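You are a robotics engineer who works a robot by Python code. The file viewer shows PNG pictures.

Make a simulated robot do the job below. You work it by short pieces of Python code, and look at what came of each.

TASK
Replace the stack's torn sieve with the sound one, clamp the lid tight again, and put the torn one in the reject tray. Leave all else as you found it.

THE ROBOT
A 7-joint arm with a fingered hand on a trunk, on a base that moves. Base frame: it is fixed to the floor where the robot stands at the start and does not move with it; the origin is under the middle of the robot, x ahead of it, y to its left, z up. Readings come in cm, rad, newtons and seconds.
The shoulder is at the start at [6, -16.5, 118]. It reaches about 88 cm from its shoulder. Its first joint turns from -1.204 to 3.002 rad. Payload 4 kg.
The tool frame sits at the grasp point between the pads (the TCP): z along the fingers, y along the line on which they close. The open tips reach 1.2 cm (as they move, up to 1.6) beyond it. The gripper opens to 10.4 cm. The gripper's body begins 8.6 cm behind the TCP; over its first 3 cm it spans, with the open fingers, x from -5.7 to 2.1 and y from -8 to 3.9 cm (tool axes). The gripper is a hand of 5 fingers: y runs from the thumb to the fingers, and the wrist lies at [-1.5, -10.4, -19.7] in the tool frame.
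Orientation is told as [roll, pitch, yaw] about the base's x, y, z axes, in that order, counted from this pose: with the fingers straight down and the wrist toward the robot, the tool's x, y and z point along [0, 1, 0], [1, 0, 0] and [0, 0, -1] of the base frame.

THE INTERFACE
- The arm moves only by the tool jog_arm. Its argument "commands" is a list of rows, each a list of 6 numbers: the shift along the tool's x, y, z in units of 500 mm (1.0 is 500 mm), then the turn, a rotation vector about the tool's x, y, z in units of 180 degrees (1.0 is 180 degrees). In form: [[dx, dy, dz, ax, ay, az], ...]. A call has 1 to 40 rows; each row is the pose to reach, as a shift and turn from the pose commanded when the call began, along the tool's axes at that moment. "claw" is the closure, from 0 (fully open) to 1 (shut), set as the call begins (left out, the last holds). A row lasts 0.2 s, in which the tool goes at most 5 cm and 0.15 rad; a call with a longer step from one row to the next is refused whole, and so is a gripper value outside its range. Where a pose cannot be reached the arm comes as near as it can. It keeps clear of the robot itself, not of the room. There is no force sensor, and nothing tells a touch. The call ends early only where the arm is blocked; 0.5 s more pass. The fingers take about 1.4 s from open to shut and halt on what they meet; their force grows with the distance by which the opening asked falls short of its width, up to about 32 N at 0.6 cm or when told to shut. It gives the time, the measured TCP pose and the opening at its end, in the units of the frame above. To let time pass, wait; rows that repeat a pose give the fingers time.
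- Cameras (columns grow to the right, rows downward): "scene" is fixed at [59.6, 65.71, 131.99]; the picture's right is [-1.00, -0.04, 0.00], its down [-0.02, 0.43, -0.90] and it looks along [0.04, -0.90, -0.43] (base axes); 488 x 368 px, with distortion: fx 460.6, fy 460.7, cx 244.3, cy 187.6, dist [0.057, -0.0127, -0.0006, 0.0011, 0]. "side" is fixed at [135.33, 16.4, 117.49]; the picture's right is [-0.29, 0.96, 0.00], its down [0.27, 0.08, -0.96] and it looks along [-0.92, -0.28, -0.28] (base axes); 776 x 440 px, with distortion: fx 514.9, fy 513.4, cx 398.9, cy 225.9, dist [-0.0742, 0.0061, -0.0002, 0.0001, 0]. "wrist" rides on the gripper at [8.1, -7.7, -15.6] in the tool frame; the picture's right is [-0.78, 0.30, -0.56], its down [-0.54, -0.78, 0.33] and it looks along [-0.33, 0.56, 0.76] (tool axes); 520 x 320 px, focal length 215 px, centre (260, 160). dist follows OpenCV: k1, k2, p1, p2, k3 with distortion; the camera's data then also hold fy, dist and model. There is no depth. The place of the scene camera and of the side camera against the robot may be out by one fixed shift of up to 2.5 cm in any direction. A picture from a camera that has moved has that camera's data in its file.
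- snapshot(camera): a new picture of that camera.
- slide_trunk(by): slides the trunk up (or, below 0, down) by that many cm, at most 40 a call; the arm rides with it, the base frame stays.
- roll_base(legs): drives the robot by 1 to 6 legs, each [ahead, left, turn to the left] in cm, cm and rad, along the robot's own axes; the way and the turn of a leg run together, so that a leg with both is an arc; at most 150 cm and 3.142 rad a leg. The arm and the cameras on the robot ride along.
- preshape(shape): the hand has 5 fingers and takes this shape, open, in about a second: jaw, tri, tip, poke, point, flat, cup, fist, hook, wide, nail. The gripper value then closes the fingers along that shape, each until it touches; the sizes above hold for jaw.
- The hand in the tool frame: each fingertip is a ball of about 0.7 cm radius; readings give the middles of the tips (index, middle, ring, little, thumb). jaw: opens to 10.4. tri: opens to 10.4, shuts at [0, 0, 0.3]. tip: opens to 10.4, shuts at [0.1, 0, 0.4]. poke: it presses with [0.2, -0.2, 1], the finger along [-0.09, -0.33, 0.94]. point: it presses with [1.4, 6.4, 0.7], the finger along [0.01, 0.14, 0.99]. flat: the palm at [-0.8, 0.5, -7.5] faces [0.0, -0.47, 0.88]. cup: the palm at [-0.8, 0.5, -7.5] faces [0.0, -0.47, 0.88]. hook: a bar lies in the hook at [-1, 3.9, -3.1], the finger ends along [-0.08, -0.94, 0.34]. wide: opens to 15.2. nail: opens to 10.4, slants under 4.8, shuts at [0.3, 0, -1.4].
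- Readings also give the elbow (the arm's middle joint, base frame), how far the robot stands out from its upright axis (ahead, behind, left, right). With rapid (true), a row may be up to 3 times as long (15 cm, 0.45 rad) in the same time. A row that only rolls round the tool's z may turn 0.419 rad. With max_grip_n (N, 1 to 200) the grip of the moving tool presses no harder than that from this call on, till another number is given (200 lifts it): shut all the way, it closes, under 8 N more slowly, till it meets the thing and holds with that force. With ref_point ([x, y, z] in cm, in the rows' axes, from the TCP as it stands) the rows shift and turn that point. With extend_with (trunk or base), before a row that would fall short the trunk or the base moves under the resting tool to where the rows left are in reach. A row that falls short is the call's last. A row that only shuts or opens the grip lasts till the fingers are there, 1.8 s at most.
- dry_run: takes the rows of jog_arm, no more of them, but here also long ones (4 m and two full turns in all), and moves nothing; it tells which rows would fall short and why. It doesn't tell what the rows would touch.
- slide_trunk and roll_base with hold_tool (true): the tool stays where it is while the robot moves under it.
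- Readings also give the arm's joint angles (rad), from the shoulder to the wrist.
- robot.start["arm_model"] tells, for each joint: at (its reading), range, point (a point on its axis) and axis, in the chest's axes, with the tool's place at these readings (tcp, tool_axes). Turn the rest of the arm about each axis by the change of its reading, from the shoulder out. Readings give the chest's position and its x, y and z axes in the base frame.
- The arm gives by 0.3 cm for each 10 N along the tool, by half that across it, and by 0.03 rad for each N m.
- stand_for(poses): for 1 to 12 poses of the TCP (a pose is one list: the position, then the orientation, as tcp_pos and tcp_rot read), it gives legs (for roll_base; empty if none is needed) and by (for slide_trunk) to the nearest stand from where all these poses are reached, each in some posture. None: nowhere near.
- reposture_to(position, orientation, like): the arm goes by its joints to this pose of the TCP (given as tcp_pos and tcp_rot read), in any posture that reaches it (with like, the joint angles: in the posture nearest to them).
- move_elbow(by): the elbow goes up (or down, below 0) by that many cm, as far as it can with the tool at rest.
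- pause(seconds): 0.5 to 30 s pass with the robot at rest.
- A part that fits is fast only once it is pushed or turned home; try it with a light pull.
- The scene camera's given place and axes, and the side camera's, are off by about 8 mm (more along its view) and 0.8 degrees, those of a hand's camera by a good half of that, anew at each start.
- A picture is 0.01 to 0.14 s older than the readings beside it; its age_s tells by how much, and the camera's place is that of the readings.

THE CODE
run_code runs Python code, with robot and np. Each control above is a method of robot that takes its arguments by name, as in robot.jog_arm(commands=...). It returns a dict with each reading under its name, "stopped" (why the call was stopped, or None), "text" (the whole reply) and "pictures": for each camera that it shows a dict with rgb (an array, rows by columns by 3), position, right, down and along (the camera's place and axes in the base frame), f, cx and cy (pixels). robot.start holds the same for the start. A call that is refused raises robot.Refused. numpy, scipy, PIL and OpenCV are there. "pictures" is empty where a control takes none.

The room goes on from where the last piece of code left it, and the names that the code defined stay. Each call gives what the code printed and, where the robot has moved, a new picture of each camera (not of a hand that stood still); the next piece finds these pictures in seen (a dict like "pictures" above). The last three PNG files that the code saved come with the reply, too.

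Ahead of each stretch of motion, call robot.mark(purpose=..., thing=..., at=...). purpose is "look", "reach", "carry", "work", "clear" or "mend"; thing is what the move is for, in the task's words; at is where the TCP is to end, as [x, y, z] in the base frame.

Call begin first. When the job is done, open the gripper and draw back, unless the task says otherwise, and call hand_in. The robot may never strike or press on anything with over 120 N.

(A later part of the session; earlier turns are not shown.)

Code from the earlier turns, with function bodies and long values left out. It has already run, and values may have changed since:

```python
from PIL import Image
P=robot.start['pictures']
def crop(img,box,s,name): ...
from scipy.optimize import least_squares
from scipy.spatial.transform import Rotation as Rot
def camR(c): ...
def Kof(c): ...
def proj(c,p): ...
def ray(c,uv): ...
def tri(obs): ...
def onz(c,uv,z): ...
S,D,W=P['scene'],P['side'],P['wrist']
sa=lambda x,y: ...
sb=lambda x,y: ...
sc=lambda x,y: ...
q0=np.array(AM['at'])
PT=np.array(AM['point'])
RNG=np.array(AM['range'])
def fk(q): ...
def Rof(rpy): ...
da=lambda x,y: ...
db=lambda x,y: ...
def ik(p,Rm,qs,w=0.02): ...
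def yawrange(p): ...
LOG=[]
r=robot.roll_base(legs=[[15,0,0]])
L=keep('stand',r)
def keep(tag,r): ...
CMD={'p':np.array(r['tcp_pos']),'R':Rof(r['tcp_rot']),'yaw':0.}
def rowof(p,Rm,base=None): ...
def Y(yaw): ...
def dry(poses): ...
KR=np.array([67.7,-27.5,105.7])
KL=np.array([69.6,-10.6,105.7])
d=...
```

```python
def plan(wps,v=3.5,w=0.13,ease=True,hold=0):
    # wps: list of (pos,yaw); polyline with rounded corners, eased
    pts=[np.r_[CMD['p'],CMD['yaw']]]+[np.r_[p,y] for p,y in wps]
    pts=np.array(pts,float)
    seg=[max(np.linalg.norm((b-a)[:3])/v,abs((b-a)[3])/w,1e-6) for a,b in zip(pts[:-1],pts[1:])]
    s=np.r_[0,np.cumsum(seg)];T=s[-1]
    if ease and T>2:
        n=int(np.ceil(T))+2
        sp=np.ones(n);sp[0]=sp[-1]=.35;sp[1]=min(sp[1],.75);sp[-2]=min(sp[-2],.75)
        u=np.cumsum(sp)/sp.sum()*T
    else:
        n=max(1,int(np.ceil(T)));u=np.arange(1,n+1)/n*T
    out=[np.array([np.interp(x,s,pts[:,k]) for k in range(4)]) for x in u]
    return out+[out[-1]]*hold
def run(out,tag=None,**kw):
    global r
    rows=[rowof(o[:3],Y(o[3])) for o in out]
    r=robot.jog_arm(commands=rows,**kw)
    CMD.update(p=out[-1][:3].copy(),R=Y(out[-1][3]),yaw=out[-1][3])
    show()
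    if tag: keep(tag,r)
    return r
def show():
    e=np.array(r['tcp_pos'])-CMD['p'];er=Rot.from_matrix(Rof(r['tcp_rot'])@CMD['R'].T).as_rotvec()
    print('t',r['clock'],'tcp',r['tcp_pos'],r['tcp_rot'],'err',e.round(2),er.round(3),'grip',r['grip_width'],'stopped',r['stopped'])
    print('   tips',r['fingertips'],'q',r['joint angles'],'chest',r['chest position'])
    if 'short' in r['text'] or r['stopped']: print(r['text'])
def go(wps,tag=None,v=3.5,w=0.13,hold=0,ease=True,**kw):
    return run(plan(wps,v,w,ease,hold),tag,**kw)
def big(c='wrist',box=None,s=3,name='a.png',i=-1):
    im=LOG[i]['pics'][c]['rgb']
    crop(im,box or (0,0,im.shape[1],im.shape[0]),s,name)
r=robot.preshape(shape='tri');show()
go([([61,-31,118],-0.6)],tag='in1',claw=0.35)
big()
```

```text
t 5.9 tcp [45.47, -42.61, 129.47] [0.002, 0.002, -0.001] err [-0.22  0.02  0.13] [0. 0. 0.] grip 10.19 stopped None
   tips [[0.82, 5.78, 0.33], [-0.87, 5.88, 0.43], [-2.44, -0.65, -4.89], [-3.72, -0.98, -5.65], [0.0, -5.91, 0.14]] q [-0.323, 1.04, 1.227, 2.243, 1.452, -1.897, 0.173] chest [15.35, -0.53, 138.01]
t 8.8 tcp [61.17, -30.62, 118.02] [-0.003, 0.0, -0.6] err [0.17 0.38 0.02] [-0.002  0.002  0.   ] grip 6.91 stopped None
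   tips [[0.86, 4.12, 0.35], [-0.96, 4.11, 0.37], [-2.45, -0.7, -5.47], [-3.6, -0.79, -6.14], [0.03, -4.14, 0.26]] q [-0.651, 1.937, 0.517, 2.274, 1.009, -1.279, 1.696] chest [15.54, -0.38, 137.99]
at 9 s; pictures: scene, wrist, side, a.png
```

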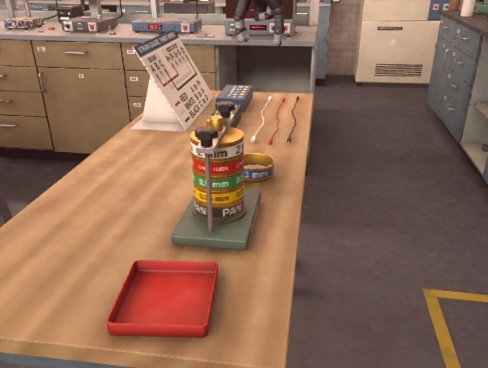

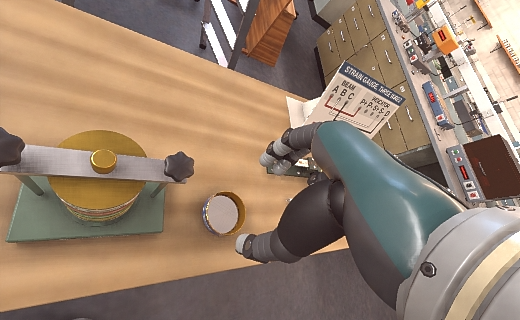

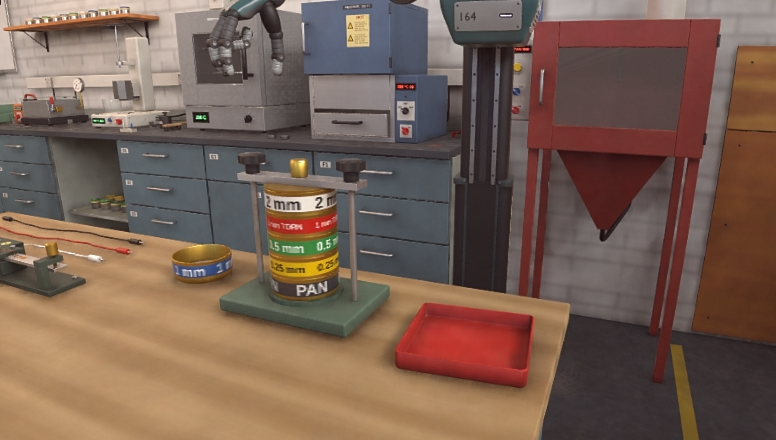

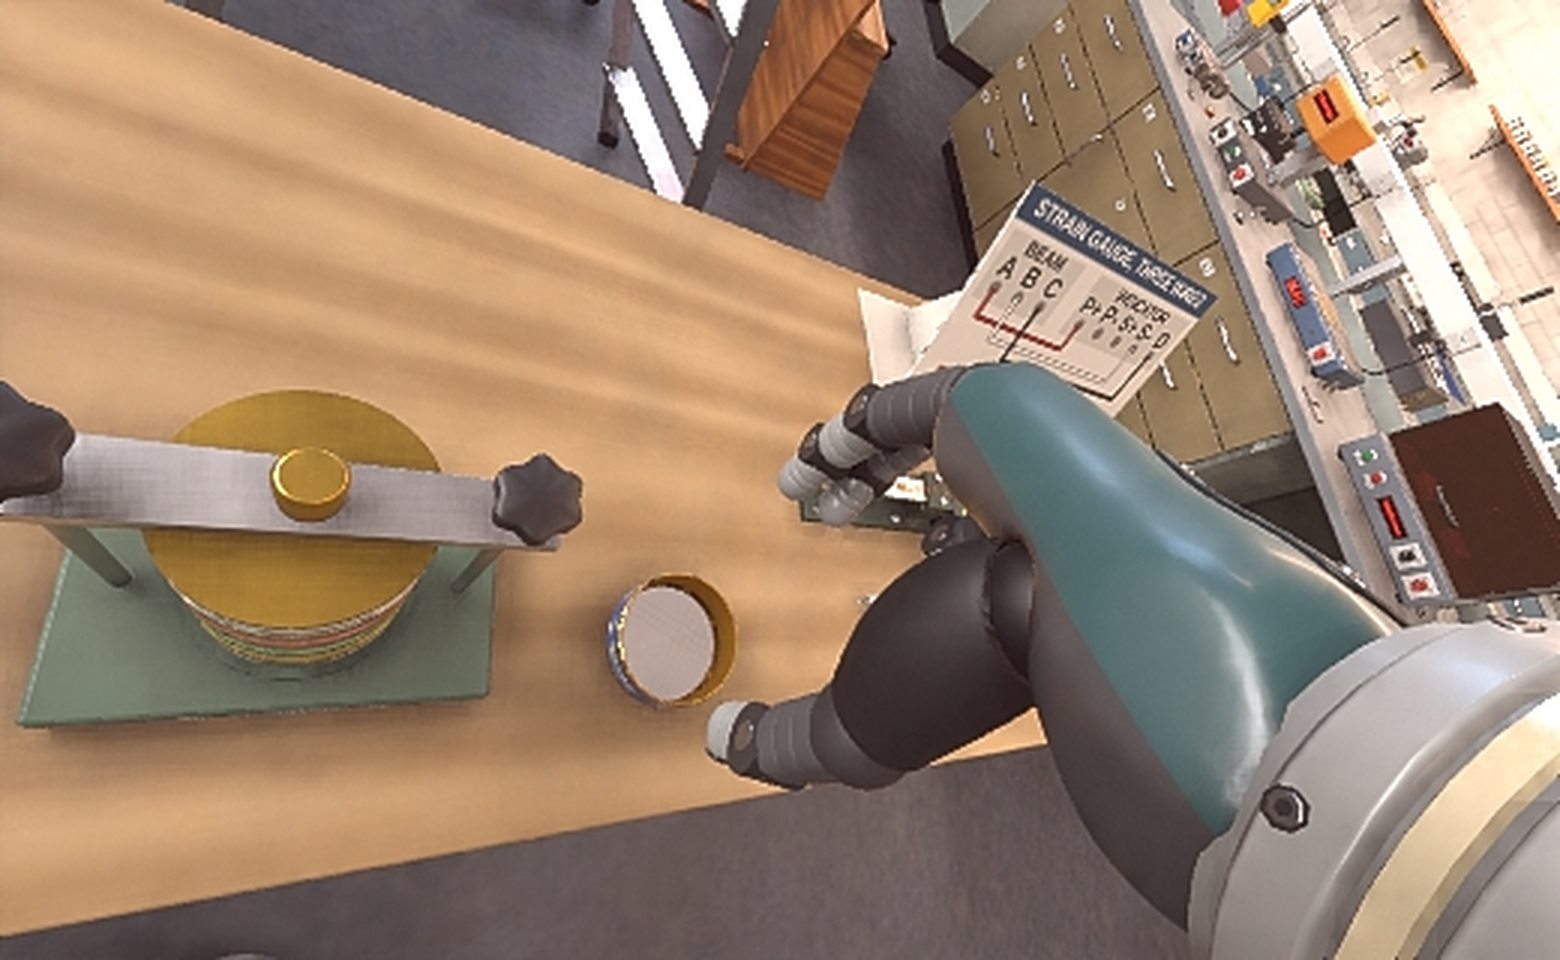

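```python
big('wrist',(150,135,210,195),16,'a.png')
big('wrist',(0,110,200,250),7,'b.png')
big('side',(190,0,310,90),9,'c.png')
W2=LOG[-1]['pics']['wrist'];W1=LOG[-2]['pics']['wrist']
s3=lambda x,y:(x/3-.5,y/3-.5)
print(tri([(W2,s3(539,496)),(W1,s3(527,272))]))
print(tri([(W2,s3(311,479)),(W1,s3(420,187))]))
print(tri([(W2,s3(20,722)),(W1,s3(205,302)),(W,sc(70,18))]))
print(tri([(W2,s3(490,695)),(W1,s3(435,465)),(W,sc(485,392))]))
for uv in [(541,455),(578,479),(578,523),(535,546),(496,518),(497,477)]:
    print(onz(W2,s3(*uv),105.8).round(2))
print({k:v for k,v in W2.items() if k!='rgb'})
for L in LOG:
    Rt=Rof(L['r']['tcp_rot']);c=L['pics']['wrist']
    print((Rt.T@(c['position']-L['r']['tcp_pos'])).round(2),(camR(c)@Rt).round(4).tolist())
```

```text
(array([ 68.46682189, -27.74183172, 105.90245038]), [array([ 0.4, -0.4]), array([-0.3,  0.1])])
(array([ 69.21796558, -19.64066825, 105.80318528]), [array([ 0.3, -0.2]), array([-0.2, -0. ])])
(array([63.91528227, -8.04072184, 84.60024096]), [array([-1. ,  0.7]), array([0.7, 0. ]), array([0. , 0.1])])
(array([ 61.26705077, -29.15799243,  84.75404928]), [array([-1.5,  0.3]), array([1.2, 1.3]), array([-0.1, -1.1])])
[ 70.39 -27.98 105.8 ]
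[ 69.25 -29.54 105.8 ]
[ 67.15 -29.31 105.8 ]
[ 66.2  -27.35 105.8 ]
[ 67.49 -25.88 105.8 ]
[ 69.32 -26.05 105.8 ]
{'position': array([ 59.33, -19.55, 133.51]), 'right': array([-0.1943, -0.8061,  0.559 ]), 'down': array([-0.9432, -0.0031, -0.3324]), 'along': array([ 0.2697, -0.5918, -0.7597]), 'f': 214.6, 'cx': 260.0, 'cy': 160.0, 'age_s': 0.106}
[  8.08  -7.81 -15.53] [[-0.7757, 0.2955, -0.5575], [-0.535, -0.7765, 0.3327], [-0.3347, 0.5564, 0.7606]]
[  8.25  -7.84 -15.52] [[-0.7756, 0.2981, -0.5563], [-0.536, -0.7767, 0.331], [-0.3335, 0.5549, 0.7622]]
[  8.05  -7.77 -15.51] [[-0.7767, 0.2948, -0.5567], [-0.5341, -0.7767, 0.334], [-0.3339, 0.5567, 0.7607]]
at 9 s; pictures: a.png, b.png, c.png
```

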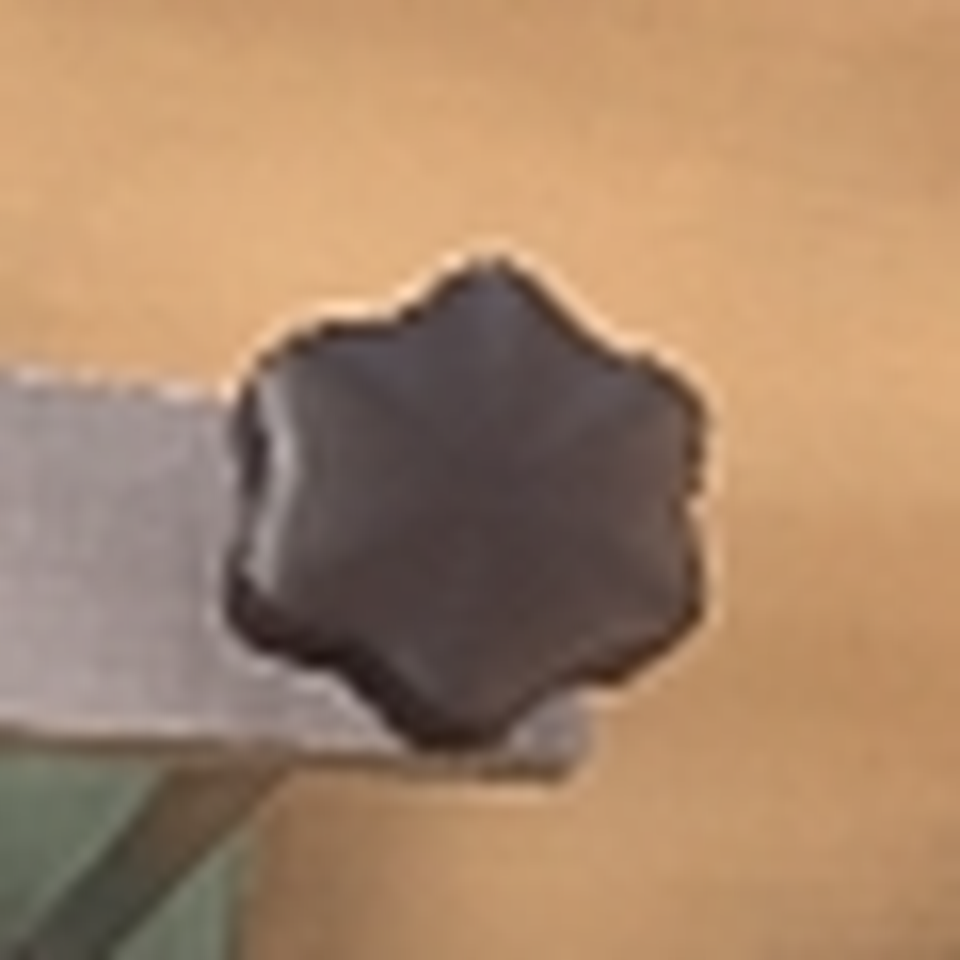

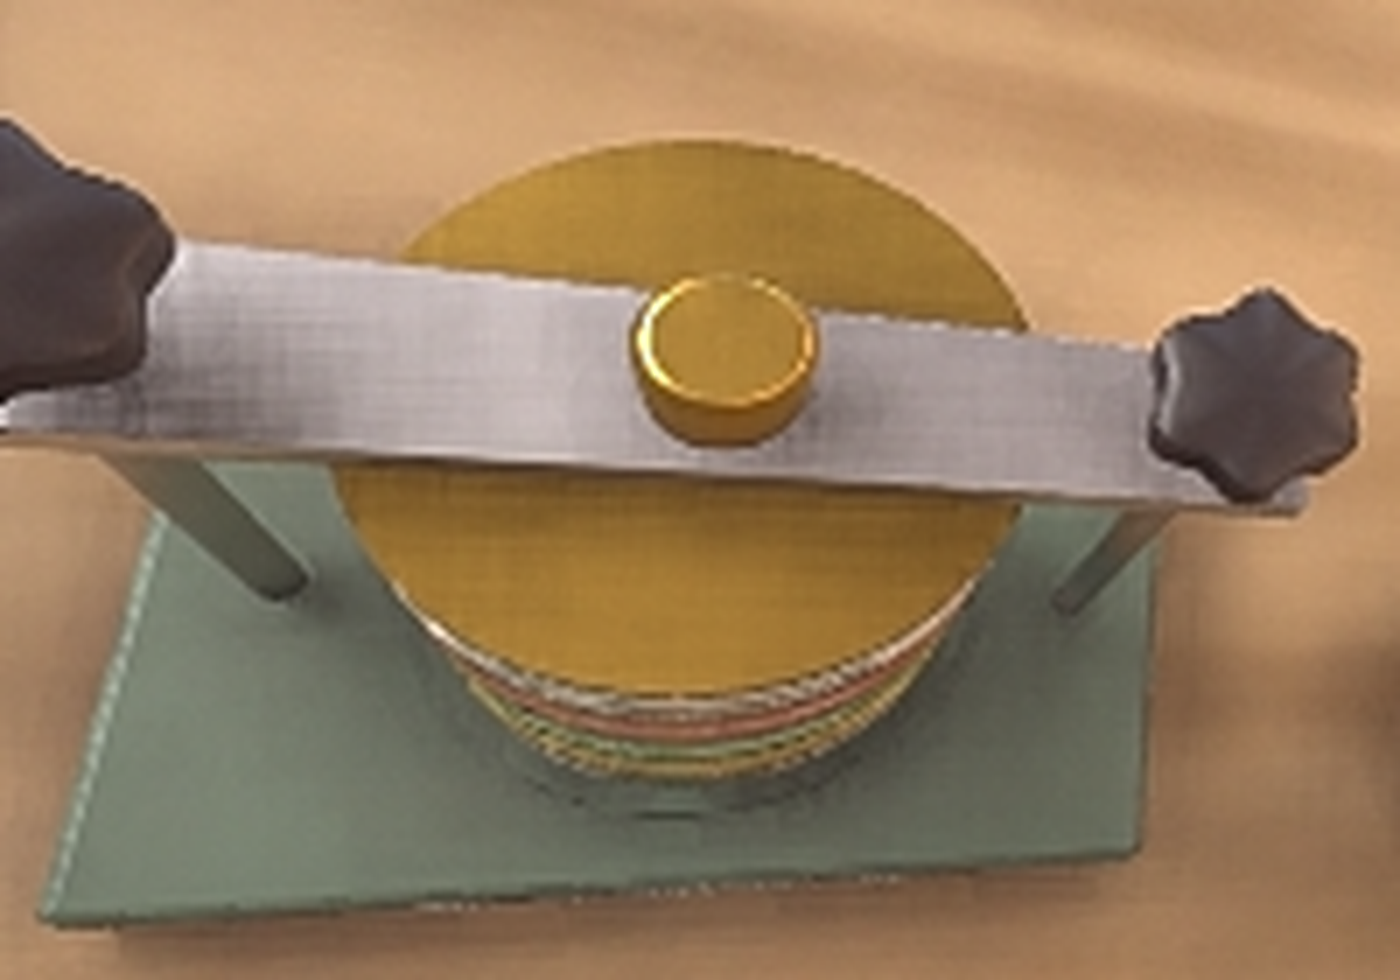

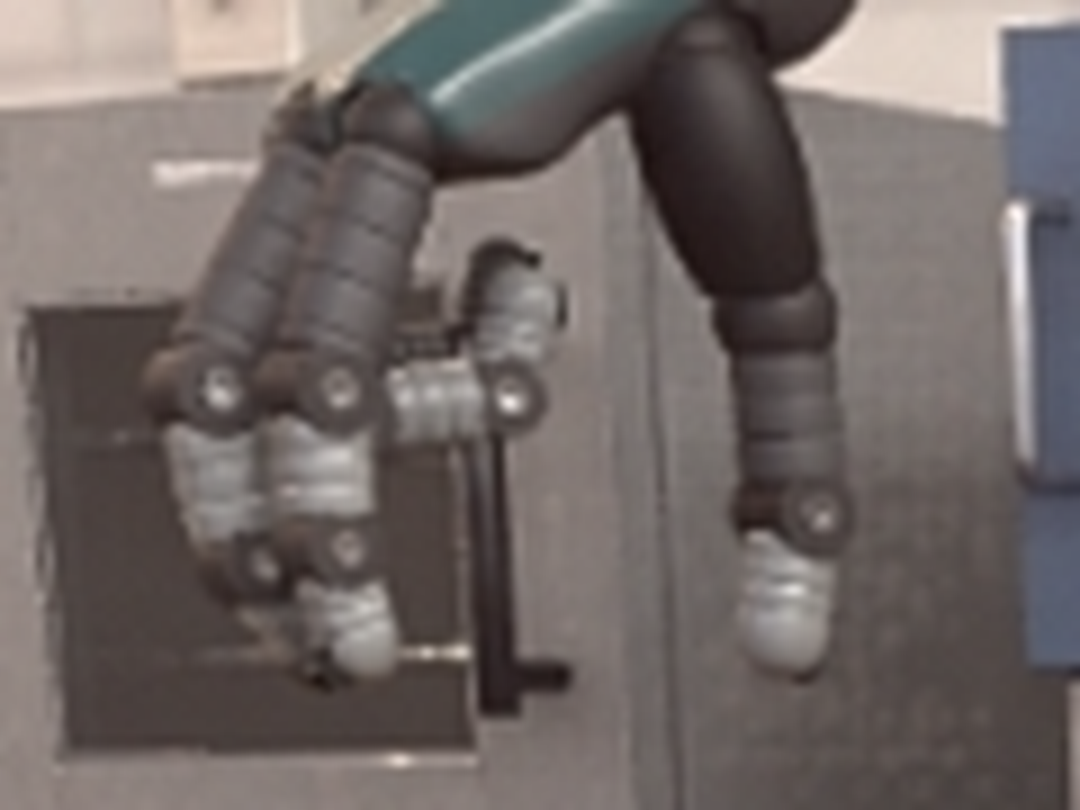

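```python
go([([68.2,-27.9,110.0],-1.667)],tag='overR')
big('wrist',(170,110,370,280),6,'a.png')
big('side',(200,70,380,210),7,'b.png')
big('scene',(170,30,290,170),8,'c.png')
```

```text
t 11.4 tcp [68.13, -27.63, 110.08] [0.001, -0.001, -1.666] err [-0.07  0.27  0.08] [-0.001 -0.001  0.001] grip 6.91 stopped None
   tips [[0.86, 4.12, 0.35], [-0.96, 4.11, 0.37], [-2.45, -0.7, -5.47], [-3.6, -0.79, -6.14], [0.03, -4.14, 0.26]] q [-1.171, 2.524, 0.726, 1.695, 1.508, -1.511, 2.634] chest [15.67, -0.34, 138.13]
at 11 s; pictures: scene, wrist, side, a.png, b.png, c.png
```

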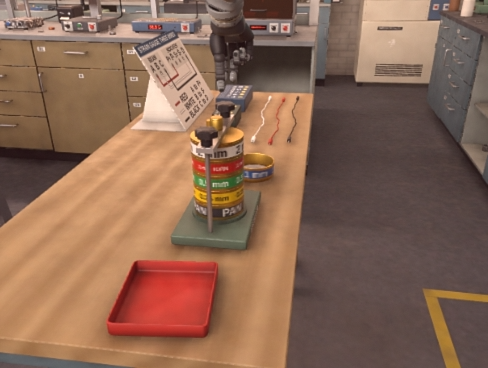

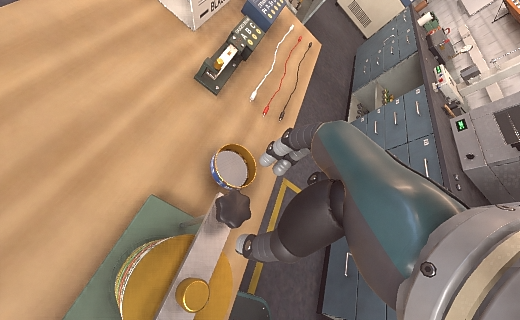

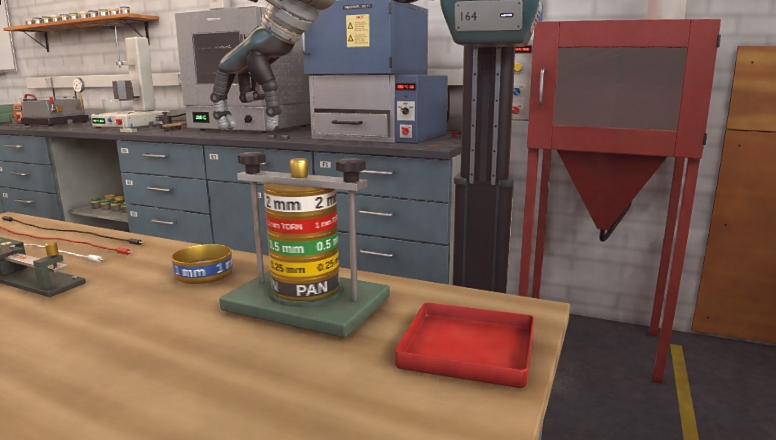

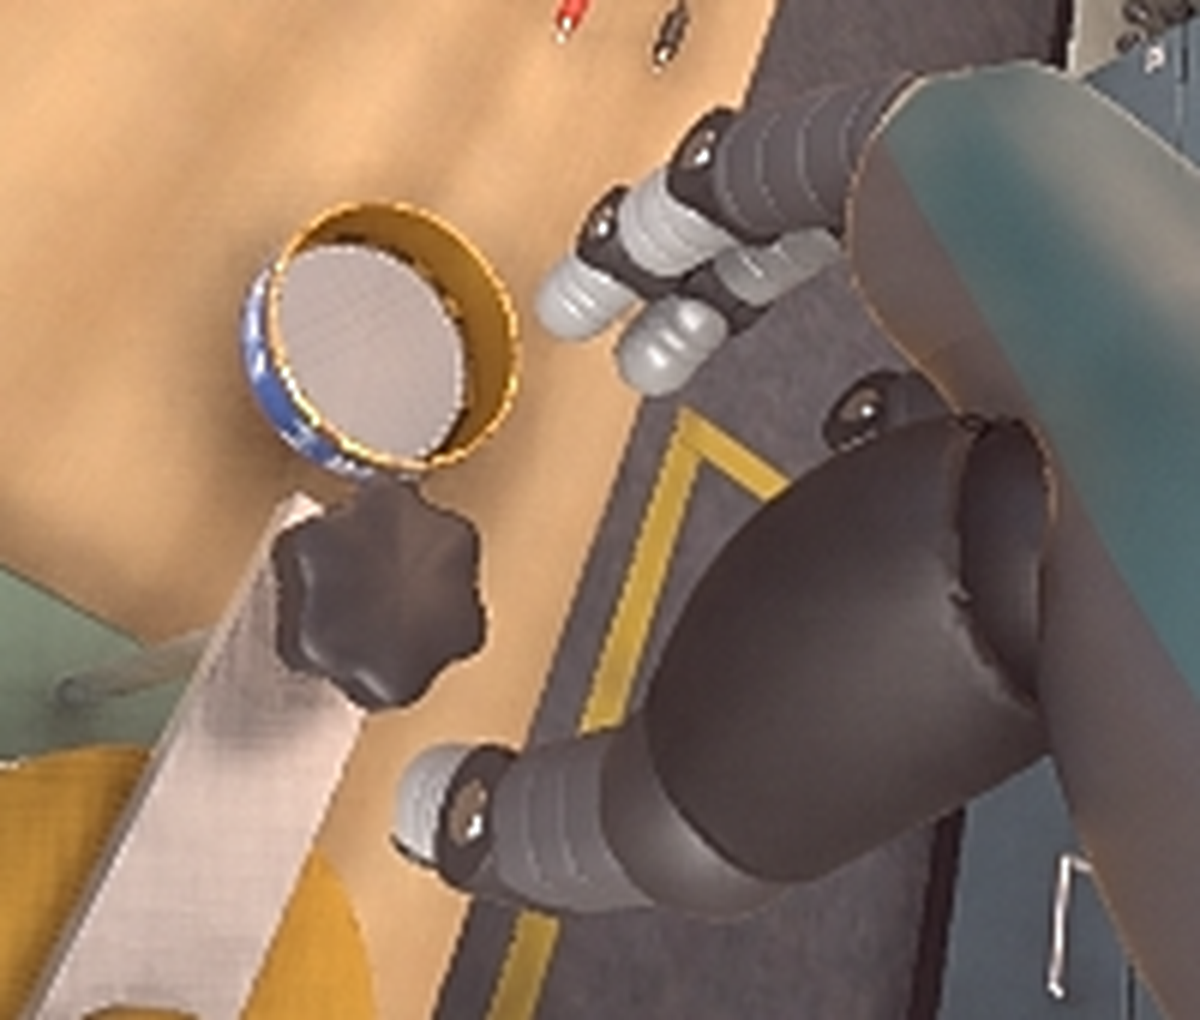

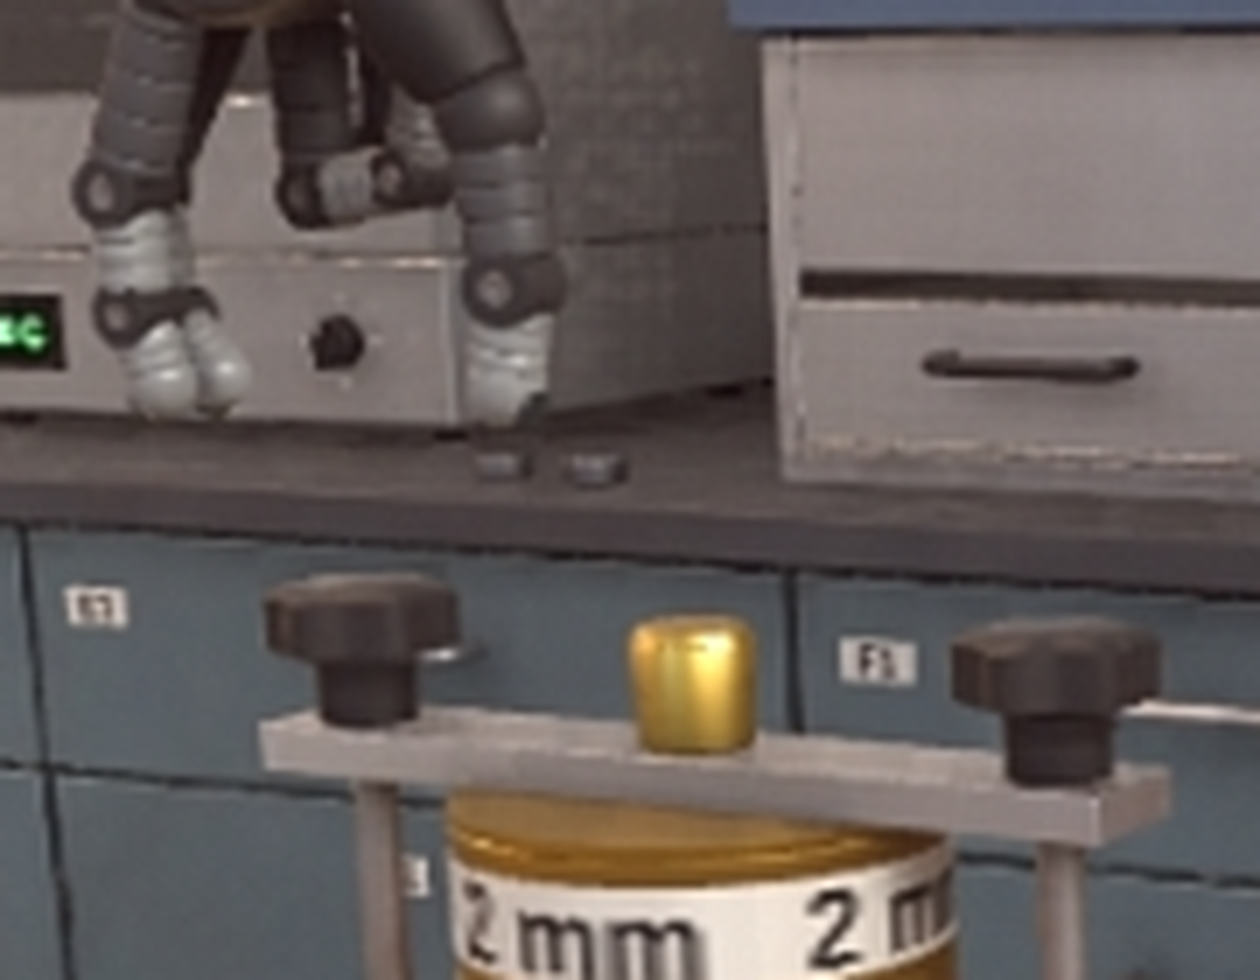

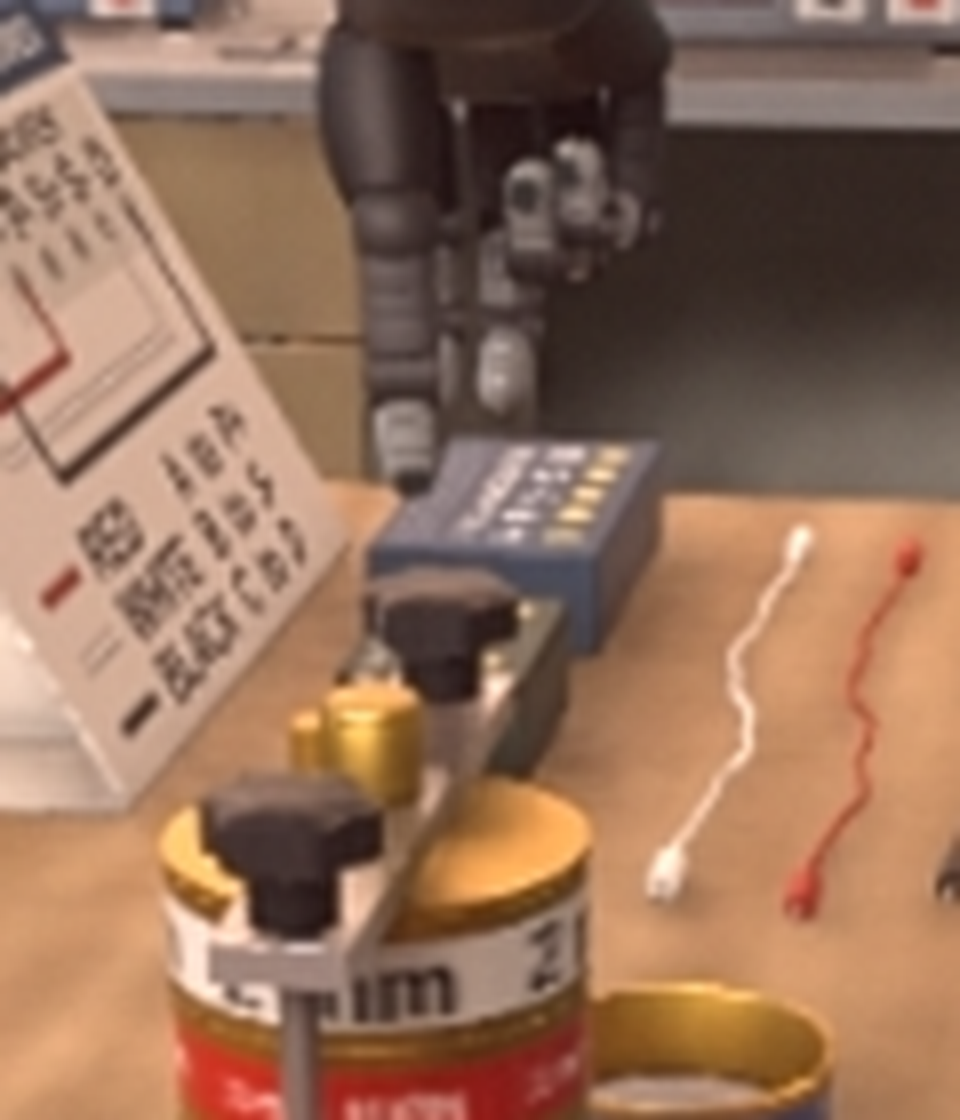

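```python
def U(x0,y0,s): return lambda x,y:(x0+x/s-.5,y0+y/s-.5)
w3=U(170,110,6);d3=U(200,70,7);c3=U(170,30,8);d2=U(190,0,9);w2b=U(0,110,7);w2a=U(150,135,16)
MR=np.array([[-0.776,0.2961,-0.5568],[-0.535,-0.7766,0.3326],[-0.334,0.556,0.7612]]);u_,_,v_=np.linalg.svd(MR);MR=u_@v_
MP=np.array([8.1,-7.75,-15.55])
OBS={ # name: list of (cam, uv)
'kL':[('D',d3(1057,636)),('S',c3(293,798)),(1,s3(303,78))],
'kR':[('D',d3(362,586)),('S',c3(442,586)),(1,s3(527,272)),(2,w2a(482,492)),(3,w3(393,585))],
'gold':[('D',d3(692,626)),('S',c3(373,702)),(1,s3(420,187)),(2,w2b(727,338)),(3,(193.5,294))],
'rodLb':[('D',sa(921,766)),('S',sb(364,910)),(0,sc(241,13)),(1,s3(305,271)),(2,w2b(284,585))],
'rodRb':[('D',sa(503,688)),(0,sc(534,287)),(1,s3(470,398)),(2,w2b(1066,603)),(3,w3(70,692))],
'bFL':[('D',sa(878,880)),('S',sb(128,935))],
'bNL':[('D',sa(1078,702)),('S',sb(580,968)),(0,sc(70,18)),(1,s3(205,302)),(2,w2b(40,915))],
'bNR':[('S',sb(664,668)),(0,sc(485,392)),(1,s3(436,463)),(2,w2b(1138,850))],
'bFR':[('D',sa(314,760)),(0,sc(635,265)),(1,s3(537,369)),(3,(152,194.5))],
'spare':[('D',sa(234,556)),(0,sc(750,542)),(1,s3(589,533)),(2,s3(680,640)),(3,w3(393,335))],
't1':[('D',da(265,135)),('S',db(692,160)),(1,s3(162,212))],
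't2':[('D',da(930,215)),('S',db(640,480))],'t3':[('D',da(885,545)),('S',db(133,465))],'t4':[('D',da(88,425)),('S',db(275,150))],
'plugW':[('D',U(0,190,5)(478,342)),('S',c3(666,868)),(1,s3(776,643)),(3,(254,93.5))],
'plugR':[('D',U(0,190,5)(615,304)),('S',c3(803,888)),(1,s3(748,680)),(3,w3(572,8))],
'plugK':[('D',U(0,190,5)(678,258)),('S',sb(836,355)),(3,w3(671,30))],
}
TIPS=[(2,'D',0,d2(364,644)),(2,'D',4,d2(787,633)),(3,'D',0,d3(163,385)),(3,'D',1,d3(220,380)),(3,'D',4,d3(508,388)),
(3,'S',1,c3(505,385)),(3,'S',4,c3(408,462)),(3,'W',0,w3(572,305)),(3,'W',1,w3(653,358)),(3,'W',4,w3(435,808))]
def adj(c,x):
    c=dict(c);Rr=Rot.from_rotvec(x[3:6]).as_matrix()
    c['position']=c['position']+x[:3]
    for k in('right','down','along'):c[k]=Rr@c[k]
    return c
def wcam(p,Rt,x):
    Rc=MR@Rot.from_rotvec(x[3:6]).as_matrix().T@Rt.T
    return dict(position=p+Rt@(MP+x[:3]),right=Rc[0],down=Rc[1],along=Rc[2],f=214.6,cx=260.,cy=160.)
def tcp0(i):
    L=LOG[i];c=L['pics']['wrist'];Rt=Rof(L['r']['tcp_rot']);R2=camR(c).T@MR
    u_,_,v_=np.linalg.svd(Rt+R2);Rm=u_@v_
    return (np.array(L['r']['tcp_pos'])+c['position']-Rm@MP)/2,Rm
def BA(views,off=0.):
    names=list(OBS);T0={i:tcp0(i) for i in views}
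    def cams(x):
        C={'S':adj(S,x[:6]),'D':adj(D,x[6:12])};T={}
        for j,i in enumerate(views):
            y=x[18+6*j:24+6*j];T[i]=(T0[i][0]+y[:3],Rot.from_rotvec(y[3:]).as_matrix()@T0[i][1]);C[i]=wcam(*T[i],x[12:18])
        return C,T
    n0=18+6*len(views);C,T=cams(np.zeros(n0))
    X0=np.concatenate([tri([(C[c],uv) for c,uv in OBS[n]])[0] for n in names])
    def f(x,pr=False):
        C,T=cams(x);res=[]
        for k,n in enumerate(names):
            p=x[n0+3*k:n0+3*k+3];e=[proj(C[c],p)[0]-np.array(uv)-off for c,uv in OBS[n]];res+=[a/.6 for a in e]
            if pr:print(n,p.round(2),np.round(e,1).tolist())
        for i,c,k,uv in TIPS:
            p=T[i][0]+T[i][1]@np.array(LOG[i]['r']['fingertips'][k]);e=proj(C[i if c=='W' else c],p)[0]-np.array(uv)-off;res.append(e/.6)
            if pr:print('tip',i,c,k,e.round(1))
        res+=[x[:3]/1.5,x[3:6]/.012,x[6:9]/1.5,x[9:12]/.012,(x[:3]-x[6:9])/1.,x[12:15]/.4,x[15:18]/.008]
        for j in range(len(views)):res+=[x[18+6*j:21+6*j]/.08,x[21+6*j:24+6*j]/.0015]
        return np.concatenate(res)
    s=least_squares(f,np.r_[np.zeros(n0),X0],loss='soft_l1');print('cost',s.cost);f(s.x,True)
    print(s.x[:18].reshape(3,6).round(3))
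    C,T=cams(s.x)
    return C,T,s.x[12:18],{n:s.x[n0+3*k:n0+3*k+3] for k,n in enumerate(names)}
C,T,XW,PTS=BA([0,1,2,3])
```

```text
cost 28.484129071074797
kL [ 70.29 -10.69 105.53] [[0.1, -0.4], [-0.6, 0.1], [-0.2, 0.9]]
kR [ 68.29 -27.48 105.57] [[-0.1, -0.0], [-0.0, -0.0], [-0.3, 0.2], [0.1, -0.2], [0.0, 0.1]]
gold [ 69.33 -19.15 105.09] [[-0.4, 0.7], [-0.3, -0.2], [0.2, -0.1], [-0.1, -0.0], [0.4, 0.2]]
rodLb [ 70.17 -10.81  84.72] [[0.1, 0.2], [0.7, -0.1], [0.1, -0.1], [0.2, 0.2], [-0.2, -0.3]]
rodRb [ 68.26 -27.53  84.75] [[0.3, -0.1], [-0.3, 0.0], [0.2, 0.2], [0.5, -0.1], [-0.3, 0.1]]
bFL [77.74 -9.22 84.57] [[-0.0, -0.0], [-0.0, 0.1]]
bNL [63.23 -7.65 84.58] [[-0.1, 0.0], [-0.3, 0.3], [0.2, -0.1], [-0.4, -1.2], [0.4, 0.6]]
bNR [ 60.84 -28.93  84.59] [[-0.2, -0.0], [0.3, -0.3], [0.4, 1.3], [-0.6, 0.3]]
bFR [ 75.13 -30.65  84.51] [[0.4, -0.3], [-0.1, 0.3], [0.0, 0.4], [-0.6, -0.4]]
spare [ 62.46 -43.18  86.  ] [[0.6, 1.0], [0.2, -0.1], [0.3, -0.8], [0.1, 0.0], [1.2, -0.3]]
t1 [67.83 -0.94 84.59] [[-0.6, 0.3], [0.2, -0.1], [-0.5, -0.6]]
t2 [67.85 14.97 84.67] [[-0.1, -0.1], [-0.1, 0.2]]
t3 [82.59 14.85 84.76] [[0.0, 0.0], [0.0, -0.1]]
t4 [82.55 -0.8  84.8 ] [[0.0, 0.1], [0.0, -0.1]]
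plugW [ 63.53 -68.18  83.08] [[-0.2, -0.5], [0.1, 0.2], [0.4, 0.2], [-1.0, 1.7]]
plugR [ 58.32 -66.22  83.  ] [[0.2, 0.1], [-0.0, 0.3], [-0.1, -0.2], [0.6, -0.9]]
plugK [ 52.52 -68.52  82.96] [[-0.2, 0.1], [-0.1, -0.2], [0.1, 0.7]]
tip 2 D 0 [-0.1 -0.4]
tip 2 D 4 [ 0. -0.]
tip 3 D 0 [0.1 0.1]
tip 3 D 1 [ 0.1 -0.1]
tip 3 D 4 [-0.2 -0. ]
tip 3 S 1 [0.2 0.2]
tip 3 S 4 [ 0.4 -0.5]
tip 3 W 0 [-0.7 -0.7]
tip 3 W 1 [-0.9  0.2]
tip 3 W 4 [ 0.3 -0. ]
[[ 0.398  0.064 -0.237  0.008 -0.007 -0.001]
 [-0.394 -0.773 -0.922 -0.003  0.    -0.002]
 [ 0.311 -0.271 -0.379  0.007 -0.007 -0.009]]
at 11 s; pictures: none, as the robot has not moved
```

```python
print(T[3][0]-CMD['p'],T[2][0]-[61,-31,118])
OFF=np.array([0.0,0.27,0.05])
KR=np.array([68.28,-27.5,105.1]);KL=np.array([70.24,-10.75,105.1])
go([(KR-OFF,-1.667)],v=2.0)
def grip(c,tag=None,n=1,**kw):
    return run([np.r_[CMD['p'],CMD['yaw']]]*n,tag,claw=c,**kw)
grip(1.0,'gripR')
def views(i=-1,wb=(190,130,330,260),db_=(215,110,385,215),sb_=(175,70,275,170)):
    big('wrist',wb,7,'a.png',i);big('side',db_,7,'b.png',i);big('scene',sb_,9,'c.png',i)
views()
```

```text
[-0.03303018  0.33190254  0.11688844] [ 0.1300253   0.35694973 -0.03948913]
t 12.3 tcp [68.07, -27.79, 108.81] [0.001, -0.001, -1.664] err [-0.21 -0.02  3.76] [-0.001 -0.001  0.003] grip 6.91 stopped None
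   tips [[0.86, 4.12, 0.35], [-0.96, 4.11, 0.37], [-2.45, -0.7, -5.47], [-3.6, -0.79, -6.14], [0.03, -4.14, 0.26]] q [-1.164, 2.553, 0.668, 1.689, 1.527, -1.456, 2.646] chest [15.72, -0.33, 137.95]
clock: 12.3
tcp_pos: [68.07, -27.79, 108.81]
tcp_rot: [0.001, -0.001, -1.664]
grip_width: 6.91
shape: tri
fingertips: [[0.86, 4.12, 0.35], [-0.96, 4.11, 0.37], [-2.45, -0.7, -5.47], [-3.6, -0.79, -6.14], [0.03, -4.14, 0.26]]
joint angles: [-1.164, 2.553, 0.668, 1.689, 1.527, -1.456, 2.646]
elbow: [48.58, -34.44, 147.9]
out of reach, approached as far as the arm can: row 2 (row 2: joint 1, 2 at its end (1 is at the shoulder); short by 0.5 cm and 0.0 rad)
joints allow a turn about the tool's z of: [0.0, -3.665]
trunk travel left (down, up): [-87.5, 3.5]
robot x, y, heading: [15.36, -0.07, -0.0]
stands out: [57.6, 24.0, 24.0, 42.8]
chest position: [15.72, -0.33, 137.95]
chest axes: [[1.0, -0.0002, -0.0029], [0.0002, 1.0, 0.0027], [0.0029, -0.0027, 1.0]]
t 15.2 tcp [68.11, -27.62, 108.77] [0.001, -0.001, -1.664] err [-0.17  0.15  3.72] [-0.001 -0.001  0.003] grip 0.0 stopped None
   tips [[1.05, -0.05, 0.31], [-0.98, 0.04, 0.19], [-2.47, -0.75, -5.68], [-3.63, -0.81, -6.34], [0.15, -0.05, 0.07]] q [-1.164, 2.555, 0.67, 1.689, 1.527, -1.456, 2.646] chest [15.71, -0.32, 137.95]
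at 15 s; pictures: scene, wrist, side, a.png, b.png, c.png
```

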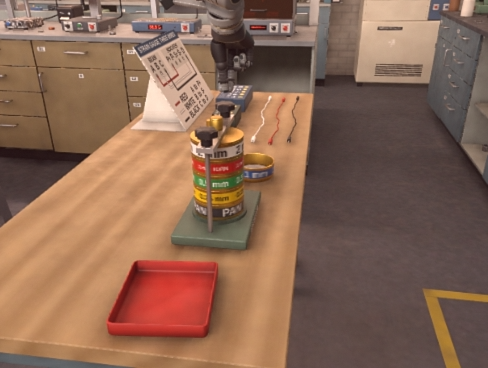

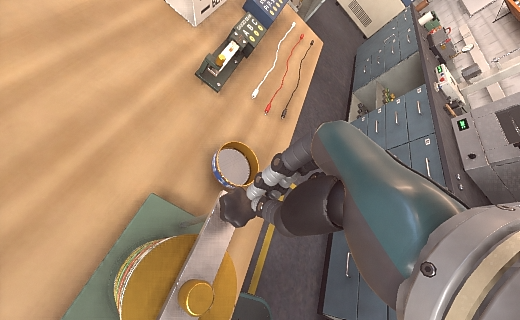

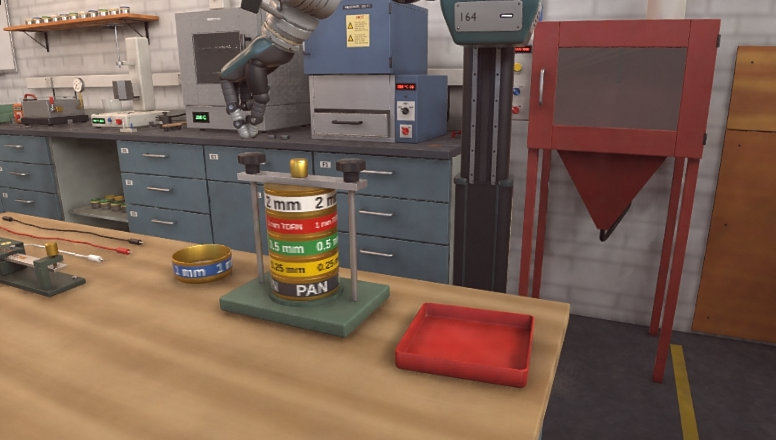

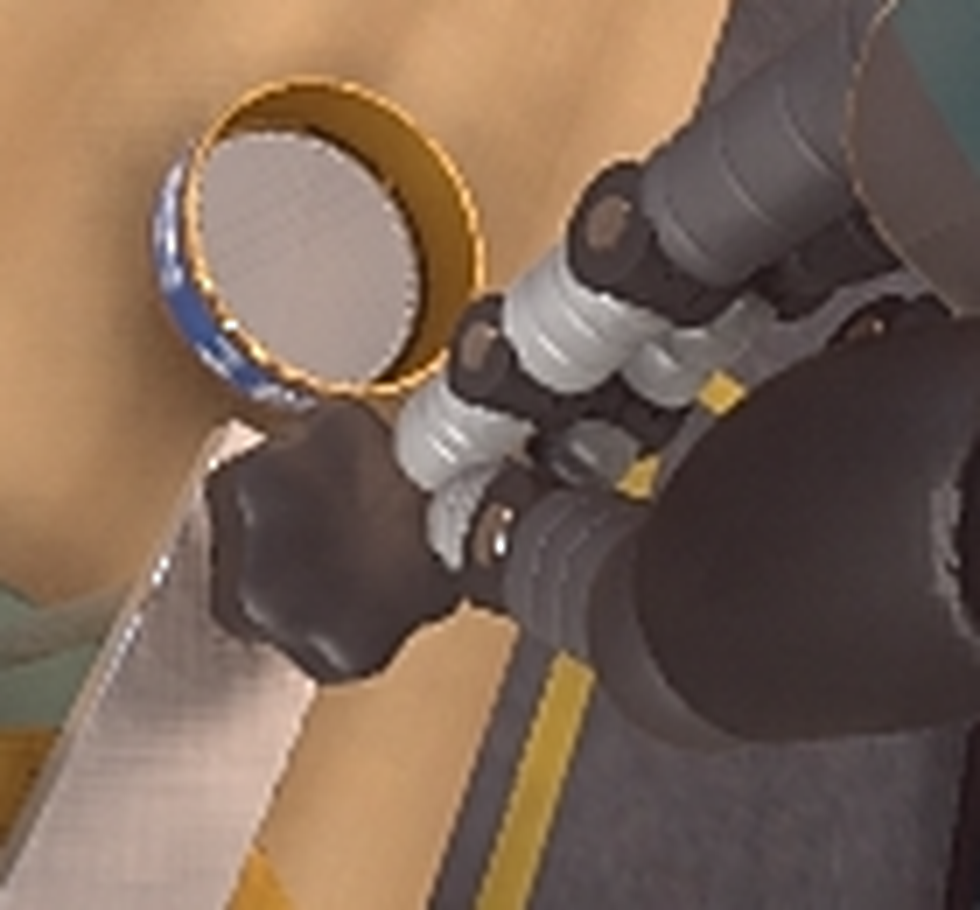

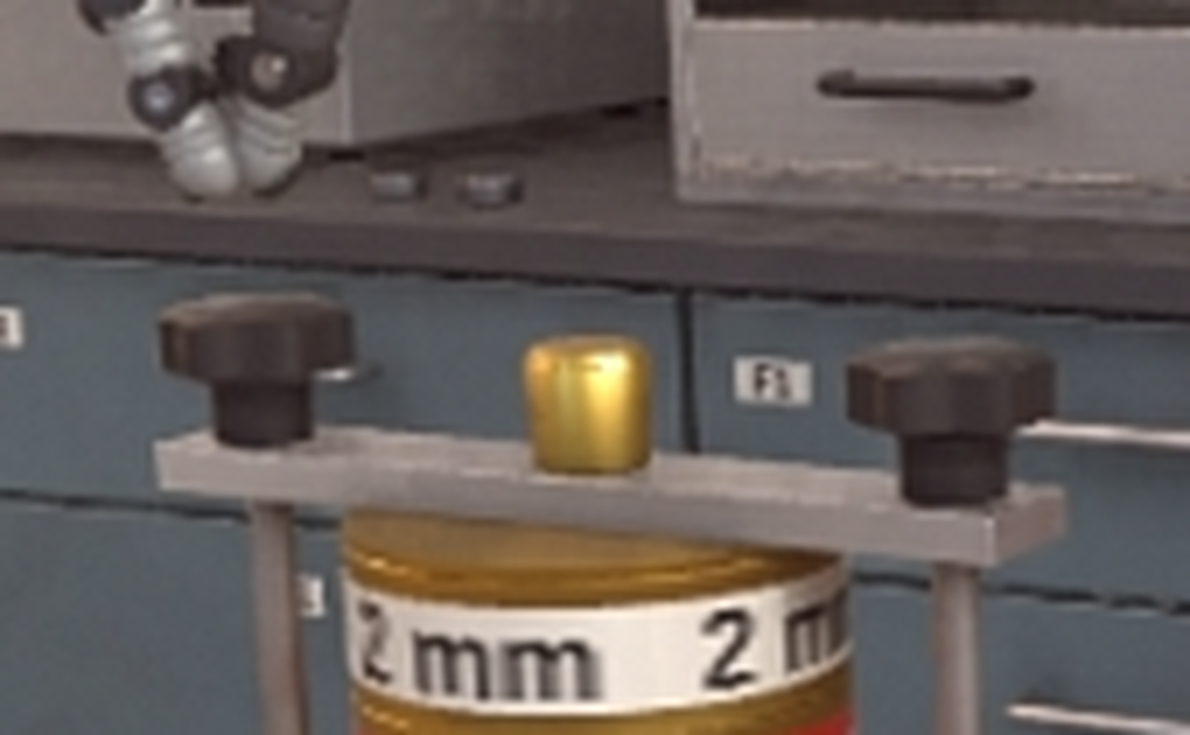

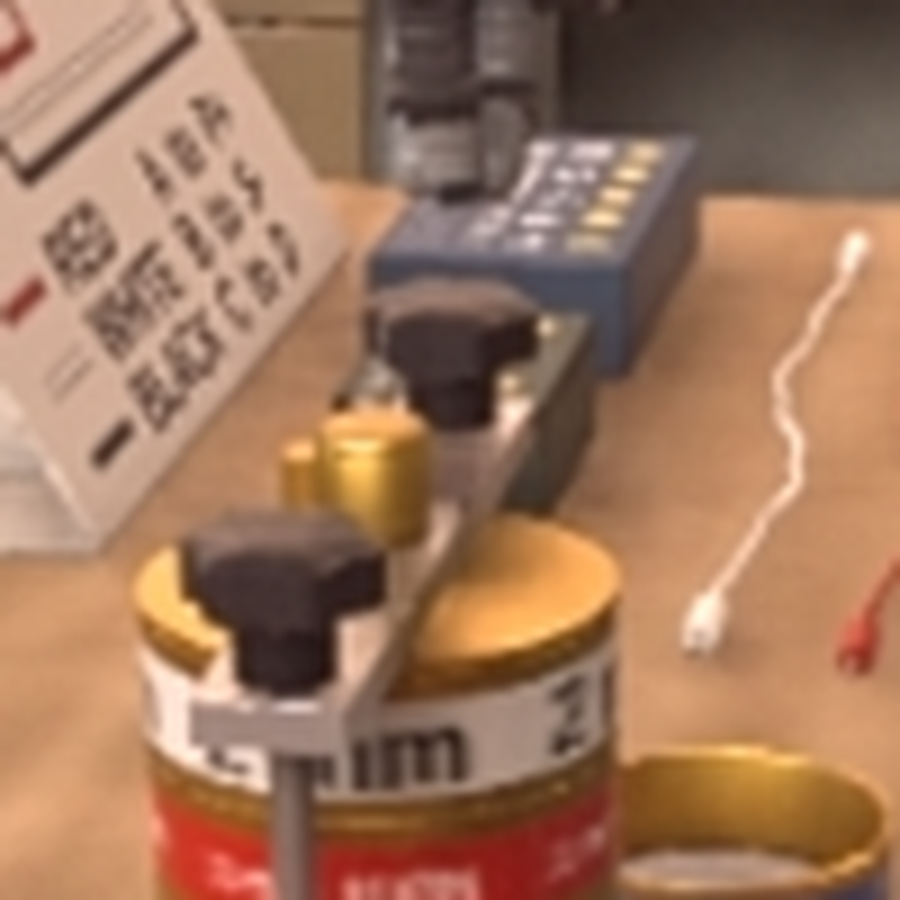

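```python
d=robot.dry_run(commands=[[0,0,0,0,0,0]]);print(d['text'])
tb=np.array(d['fingertips at the last pose, as now bent (base frame)'])
print((tb-np.array(r['fingertips'])@Y(-1.667).T).mean(0))
CMD['p']=np.array([68.1,-27.9,108.75])
for y0 in(-1.667,-0.62):
    ps=[(np.r_[KR[:2],108.5],Y(y0))]+[(KR,Y(a)) for a in np.arange(y0,3.7,.25)]
    print(y0,np.arange(y0,3.7,.25).round(2),dry(ps)['text'])
SH=PT[1]
def swv(q):
    a,b,pts=fk(q);wv=pts[5]-SH;wv/=np.linalg.norm(wv);e=pts[3]-SH;e-=wv*(e@wv)
    dn=np.array([0,0,-1.]);dn-=wv*(dn@wv);dn/=np.linalg.norm(dn);o=np.cross(dn,wv)
    return np.arctan2(e@o,e@dn)
def iks(p,Rm,sw,qs):
    def f(q):
        a,b,_=fk(q);return np.r_[(a-p),30*Rot.from_matrix(b@Rm.T).as_rotvec(),10*(swv(q)-sw)]
    return least_squares(f,qs,max_nfev=40).x
qn=np.array(r['joint angles']);print(swv(qn),swv(q0))
CH=np.array([15.5,-0.2,138.3])
def fmap(K):
    sg=np.sign(swv(qn));qa=qn.copy()
    for sw in np.arange(2.2,.5,-.2):
        qa=iks(K-CH,Y(-1.667),sg*sw,qa);q=qa.copy();s=''
        for y in np.arange(-1.667,3.7,.262):
            q=iks(K-CH,Y(y),sg*sw,q);m=np.minimum(q-RNG[:,0],RNG[:,1]-q)
            s+=' .' if m.min()>.1 else ' %d'%(m.argmin()+1)
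        print(round(sw,1),s)
fmap(KR);fmap(KL)
```

```text
every row is in reach
fingertips at the last pose, as now bent (base frame): [[69.1, -27.7, 108.5], [67.1, -27.7, 108.6], [65.6, -26.8, 114.5], [64.5, -26.6, 115.2], [68.1, -27.7, 108.8]]
[ 68.01944024 -27.73546291 108.83      ]
-1.667 [-1.67 -1.42 -1.17 -0.92 -0.67 -0.42 -0.17  0.08  0.33  0.58  0.83  1.08
  1.33  1.58  1.83  2.08  2.33  2.58  2.83  3.08  3.33  3.58] would fall short: row 1, 2, 3, 15, 16, 17, 18, 19, 20, 21, 22, 23 (row 1: joint 1, 2 at its end (1 is at the shoulder); short by 0.4 cm and 0.0 rad; another posture of the arm reaches the last pose; with extend_with the robot looks for a place from which the rows are in reach)
fingertips at the last pose, as now bent (base frame): [[68.7, -28.2, 104.9], [67.7, -26.5, 105.0], [67.7, -24.7, 110.9], [67.3, -23.7, 111.6], [68.2, -27.4, 105.2]]
-0.62 [-0.62 -0.37 -0.12  0.13  0.38  0.63  0.88  1.13  1.38  1.63  1.88  2.13
  2.38  2.63  2.88  3.13  3.38  3.63] would fall short: row 11, 12, 13, 14, 15, 16, 17, 18, 19 (row 11: joint 1, 2 at its end (1 is at the shoulder); short by 0.1 cm and 3.351 rad; another posture of the arm reaches the last pose; with extend_with the robot looks for a place from which the rows are in reach)
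fingertips at the last pose, as now bent (base frame): [[68.8, -28.2, 104.9], [67.7, -26.5, 105.0], [67.6, -24.7, 110.9], [67.2, -23.7, 111.6], [68.2, -27.4, 105.2]]
2.2871549589168265 0.6641471736021893
2.2  1 1 1 1 1 1 1 1 1 1 1 1 1 1 1 1 1 1 1 1 1
2.0  1 1 1 1 1 1 1 1 1 1 1 1 1 1 1 1 1 1 1 1 1
1.8  1 1 1 1 1 1 1 1 1 1 1 1 1 1 1 1 1 1 1 1 1
1.6  1 1 1 1 1 1 1 1 1 1 1 1 1 1 1 1 1 1 1 1 1
1.4  1 1 1 1 1 1 1 1 1 1 1 1 1 1 1 1 1 1 1 1 1
1.2  1 1 1 1 1 1 1 1 1 1 1 1 1 1 1 1 1 1 1 1 1
1.0  1 1 1 1 1 1 1 1 1 1 1 1 1 1 1 1 1 1 1 1 1
0.8  1 1 1 1 1 1 1 1 1 1 1 1 1 1 1 1 1 1 1 1 1
0.6  1 1 1 1 1 1 1 1 1 1 1 1 1 1 1 1 1 1 1 1 1
2.2  2 2 2 2 1 1 1 1 1 1 1 1 1 1 1 1 1 1 1 1 2
2.0  1 1 1 1 1 1 1 1 1 1 1 1 1 1 1 1 1 1 1 1 1
1.8  1 1 1 1 1 1 1 1 1 1 1 1 1 1 1 1 1 1 1 1 1
1.6  1 1 1 1 1 1 1 1 1 1 1 1 1 1 1 1 1 1 1 1 1
1.4  1 1 1 1 1 1 1 1 1 1 1 1 1 1 1 1 1 1 1 1 1
1.2  1 1 1 1 1 1 1 1 1 1 1 1 1 1 1 1 1 1 1 1 1
1.0  1 1 1 1 1 1 1 1 1 1 1 1 1 1 1 1 1 1 1 1 1
0.8  1 1 1 1 1 1 1 1 1 1 1 1 1 1 1 1 1 1 1 1 1
0.6  1 1 1 1 1 1 1 1 1 1 1 1 1 1 1 1 1 1 1 1 1
at 15 s; pictures: scene, wrist, side
```

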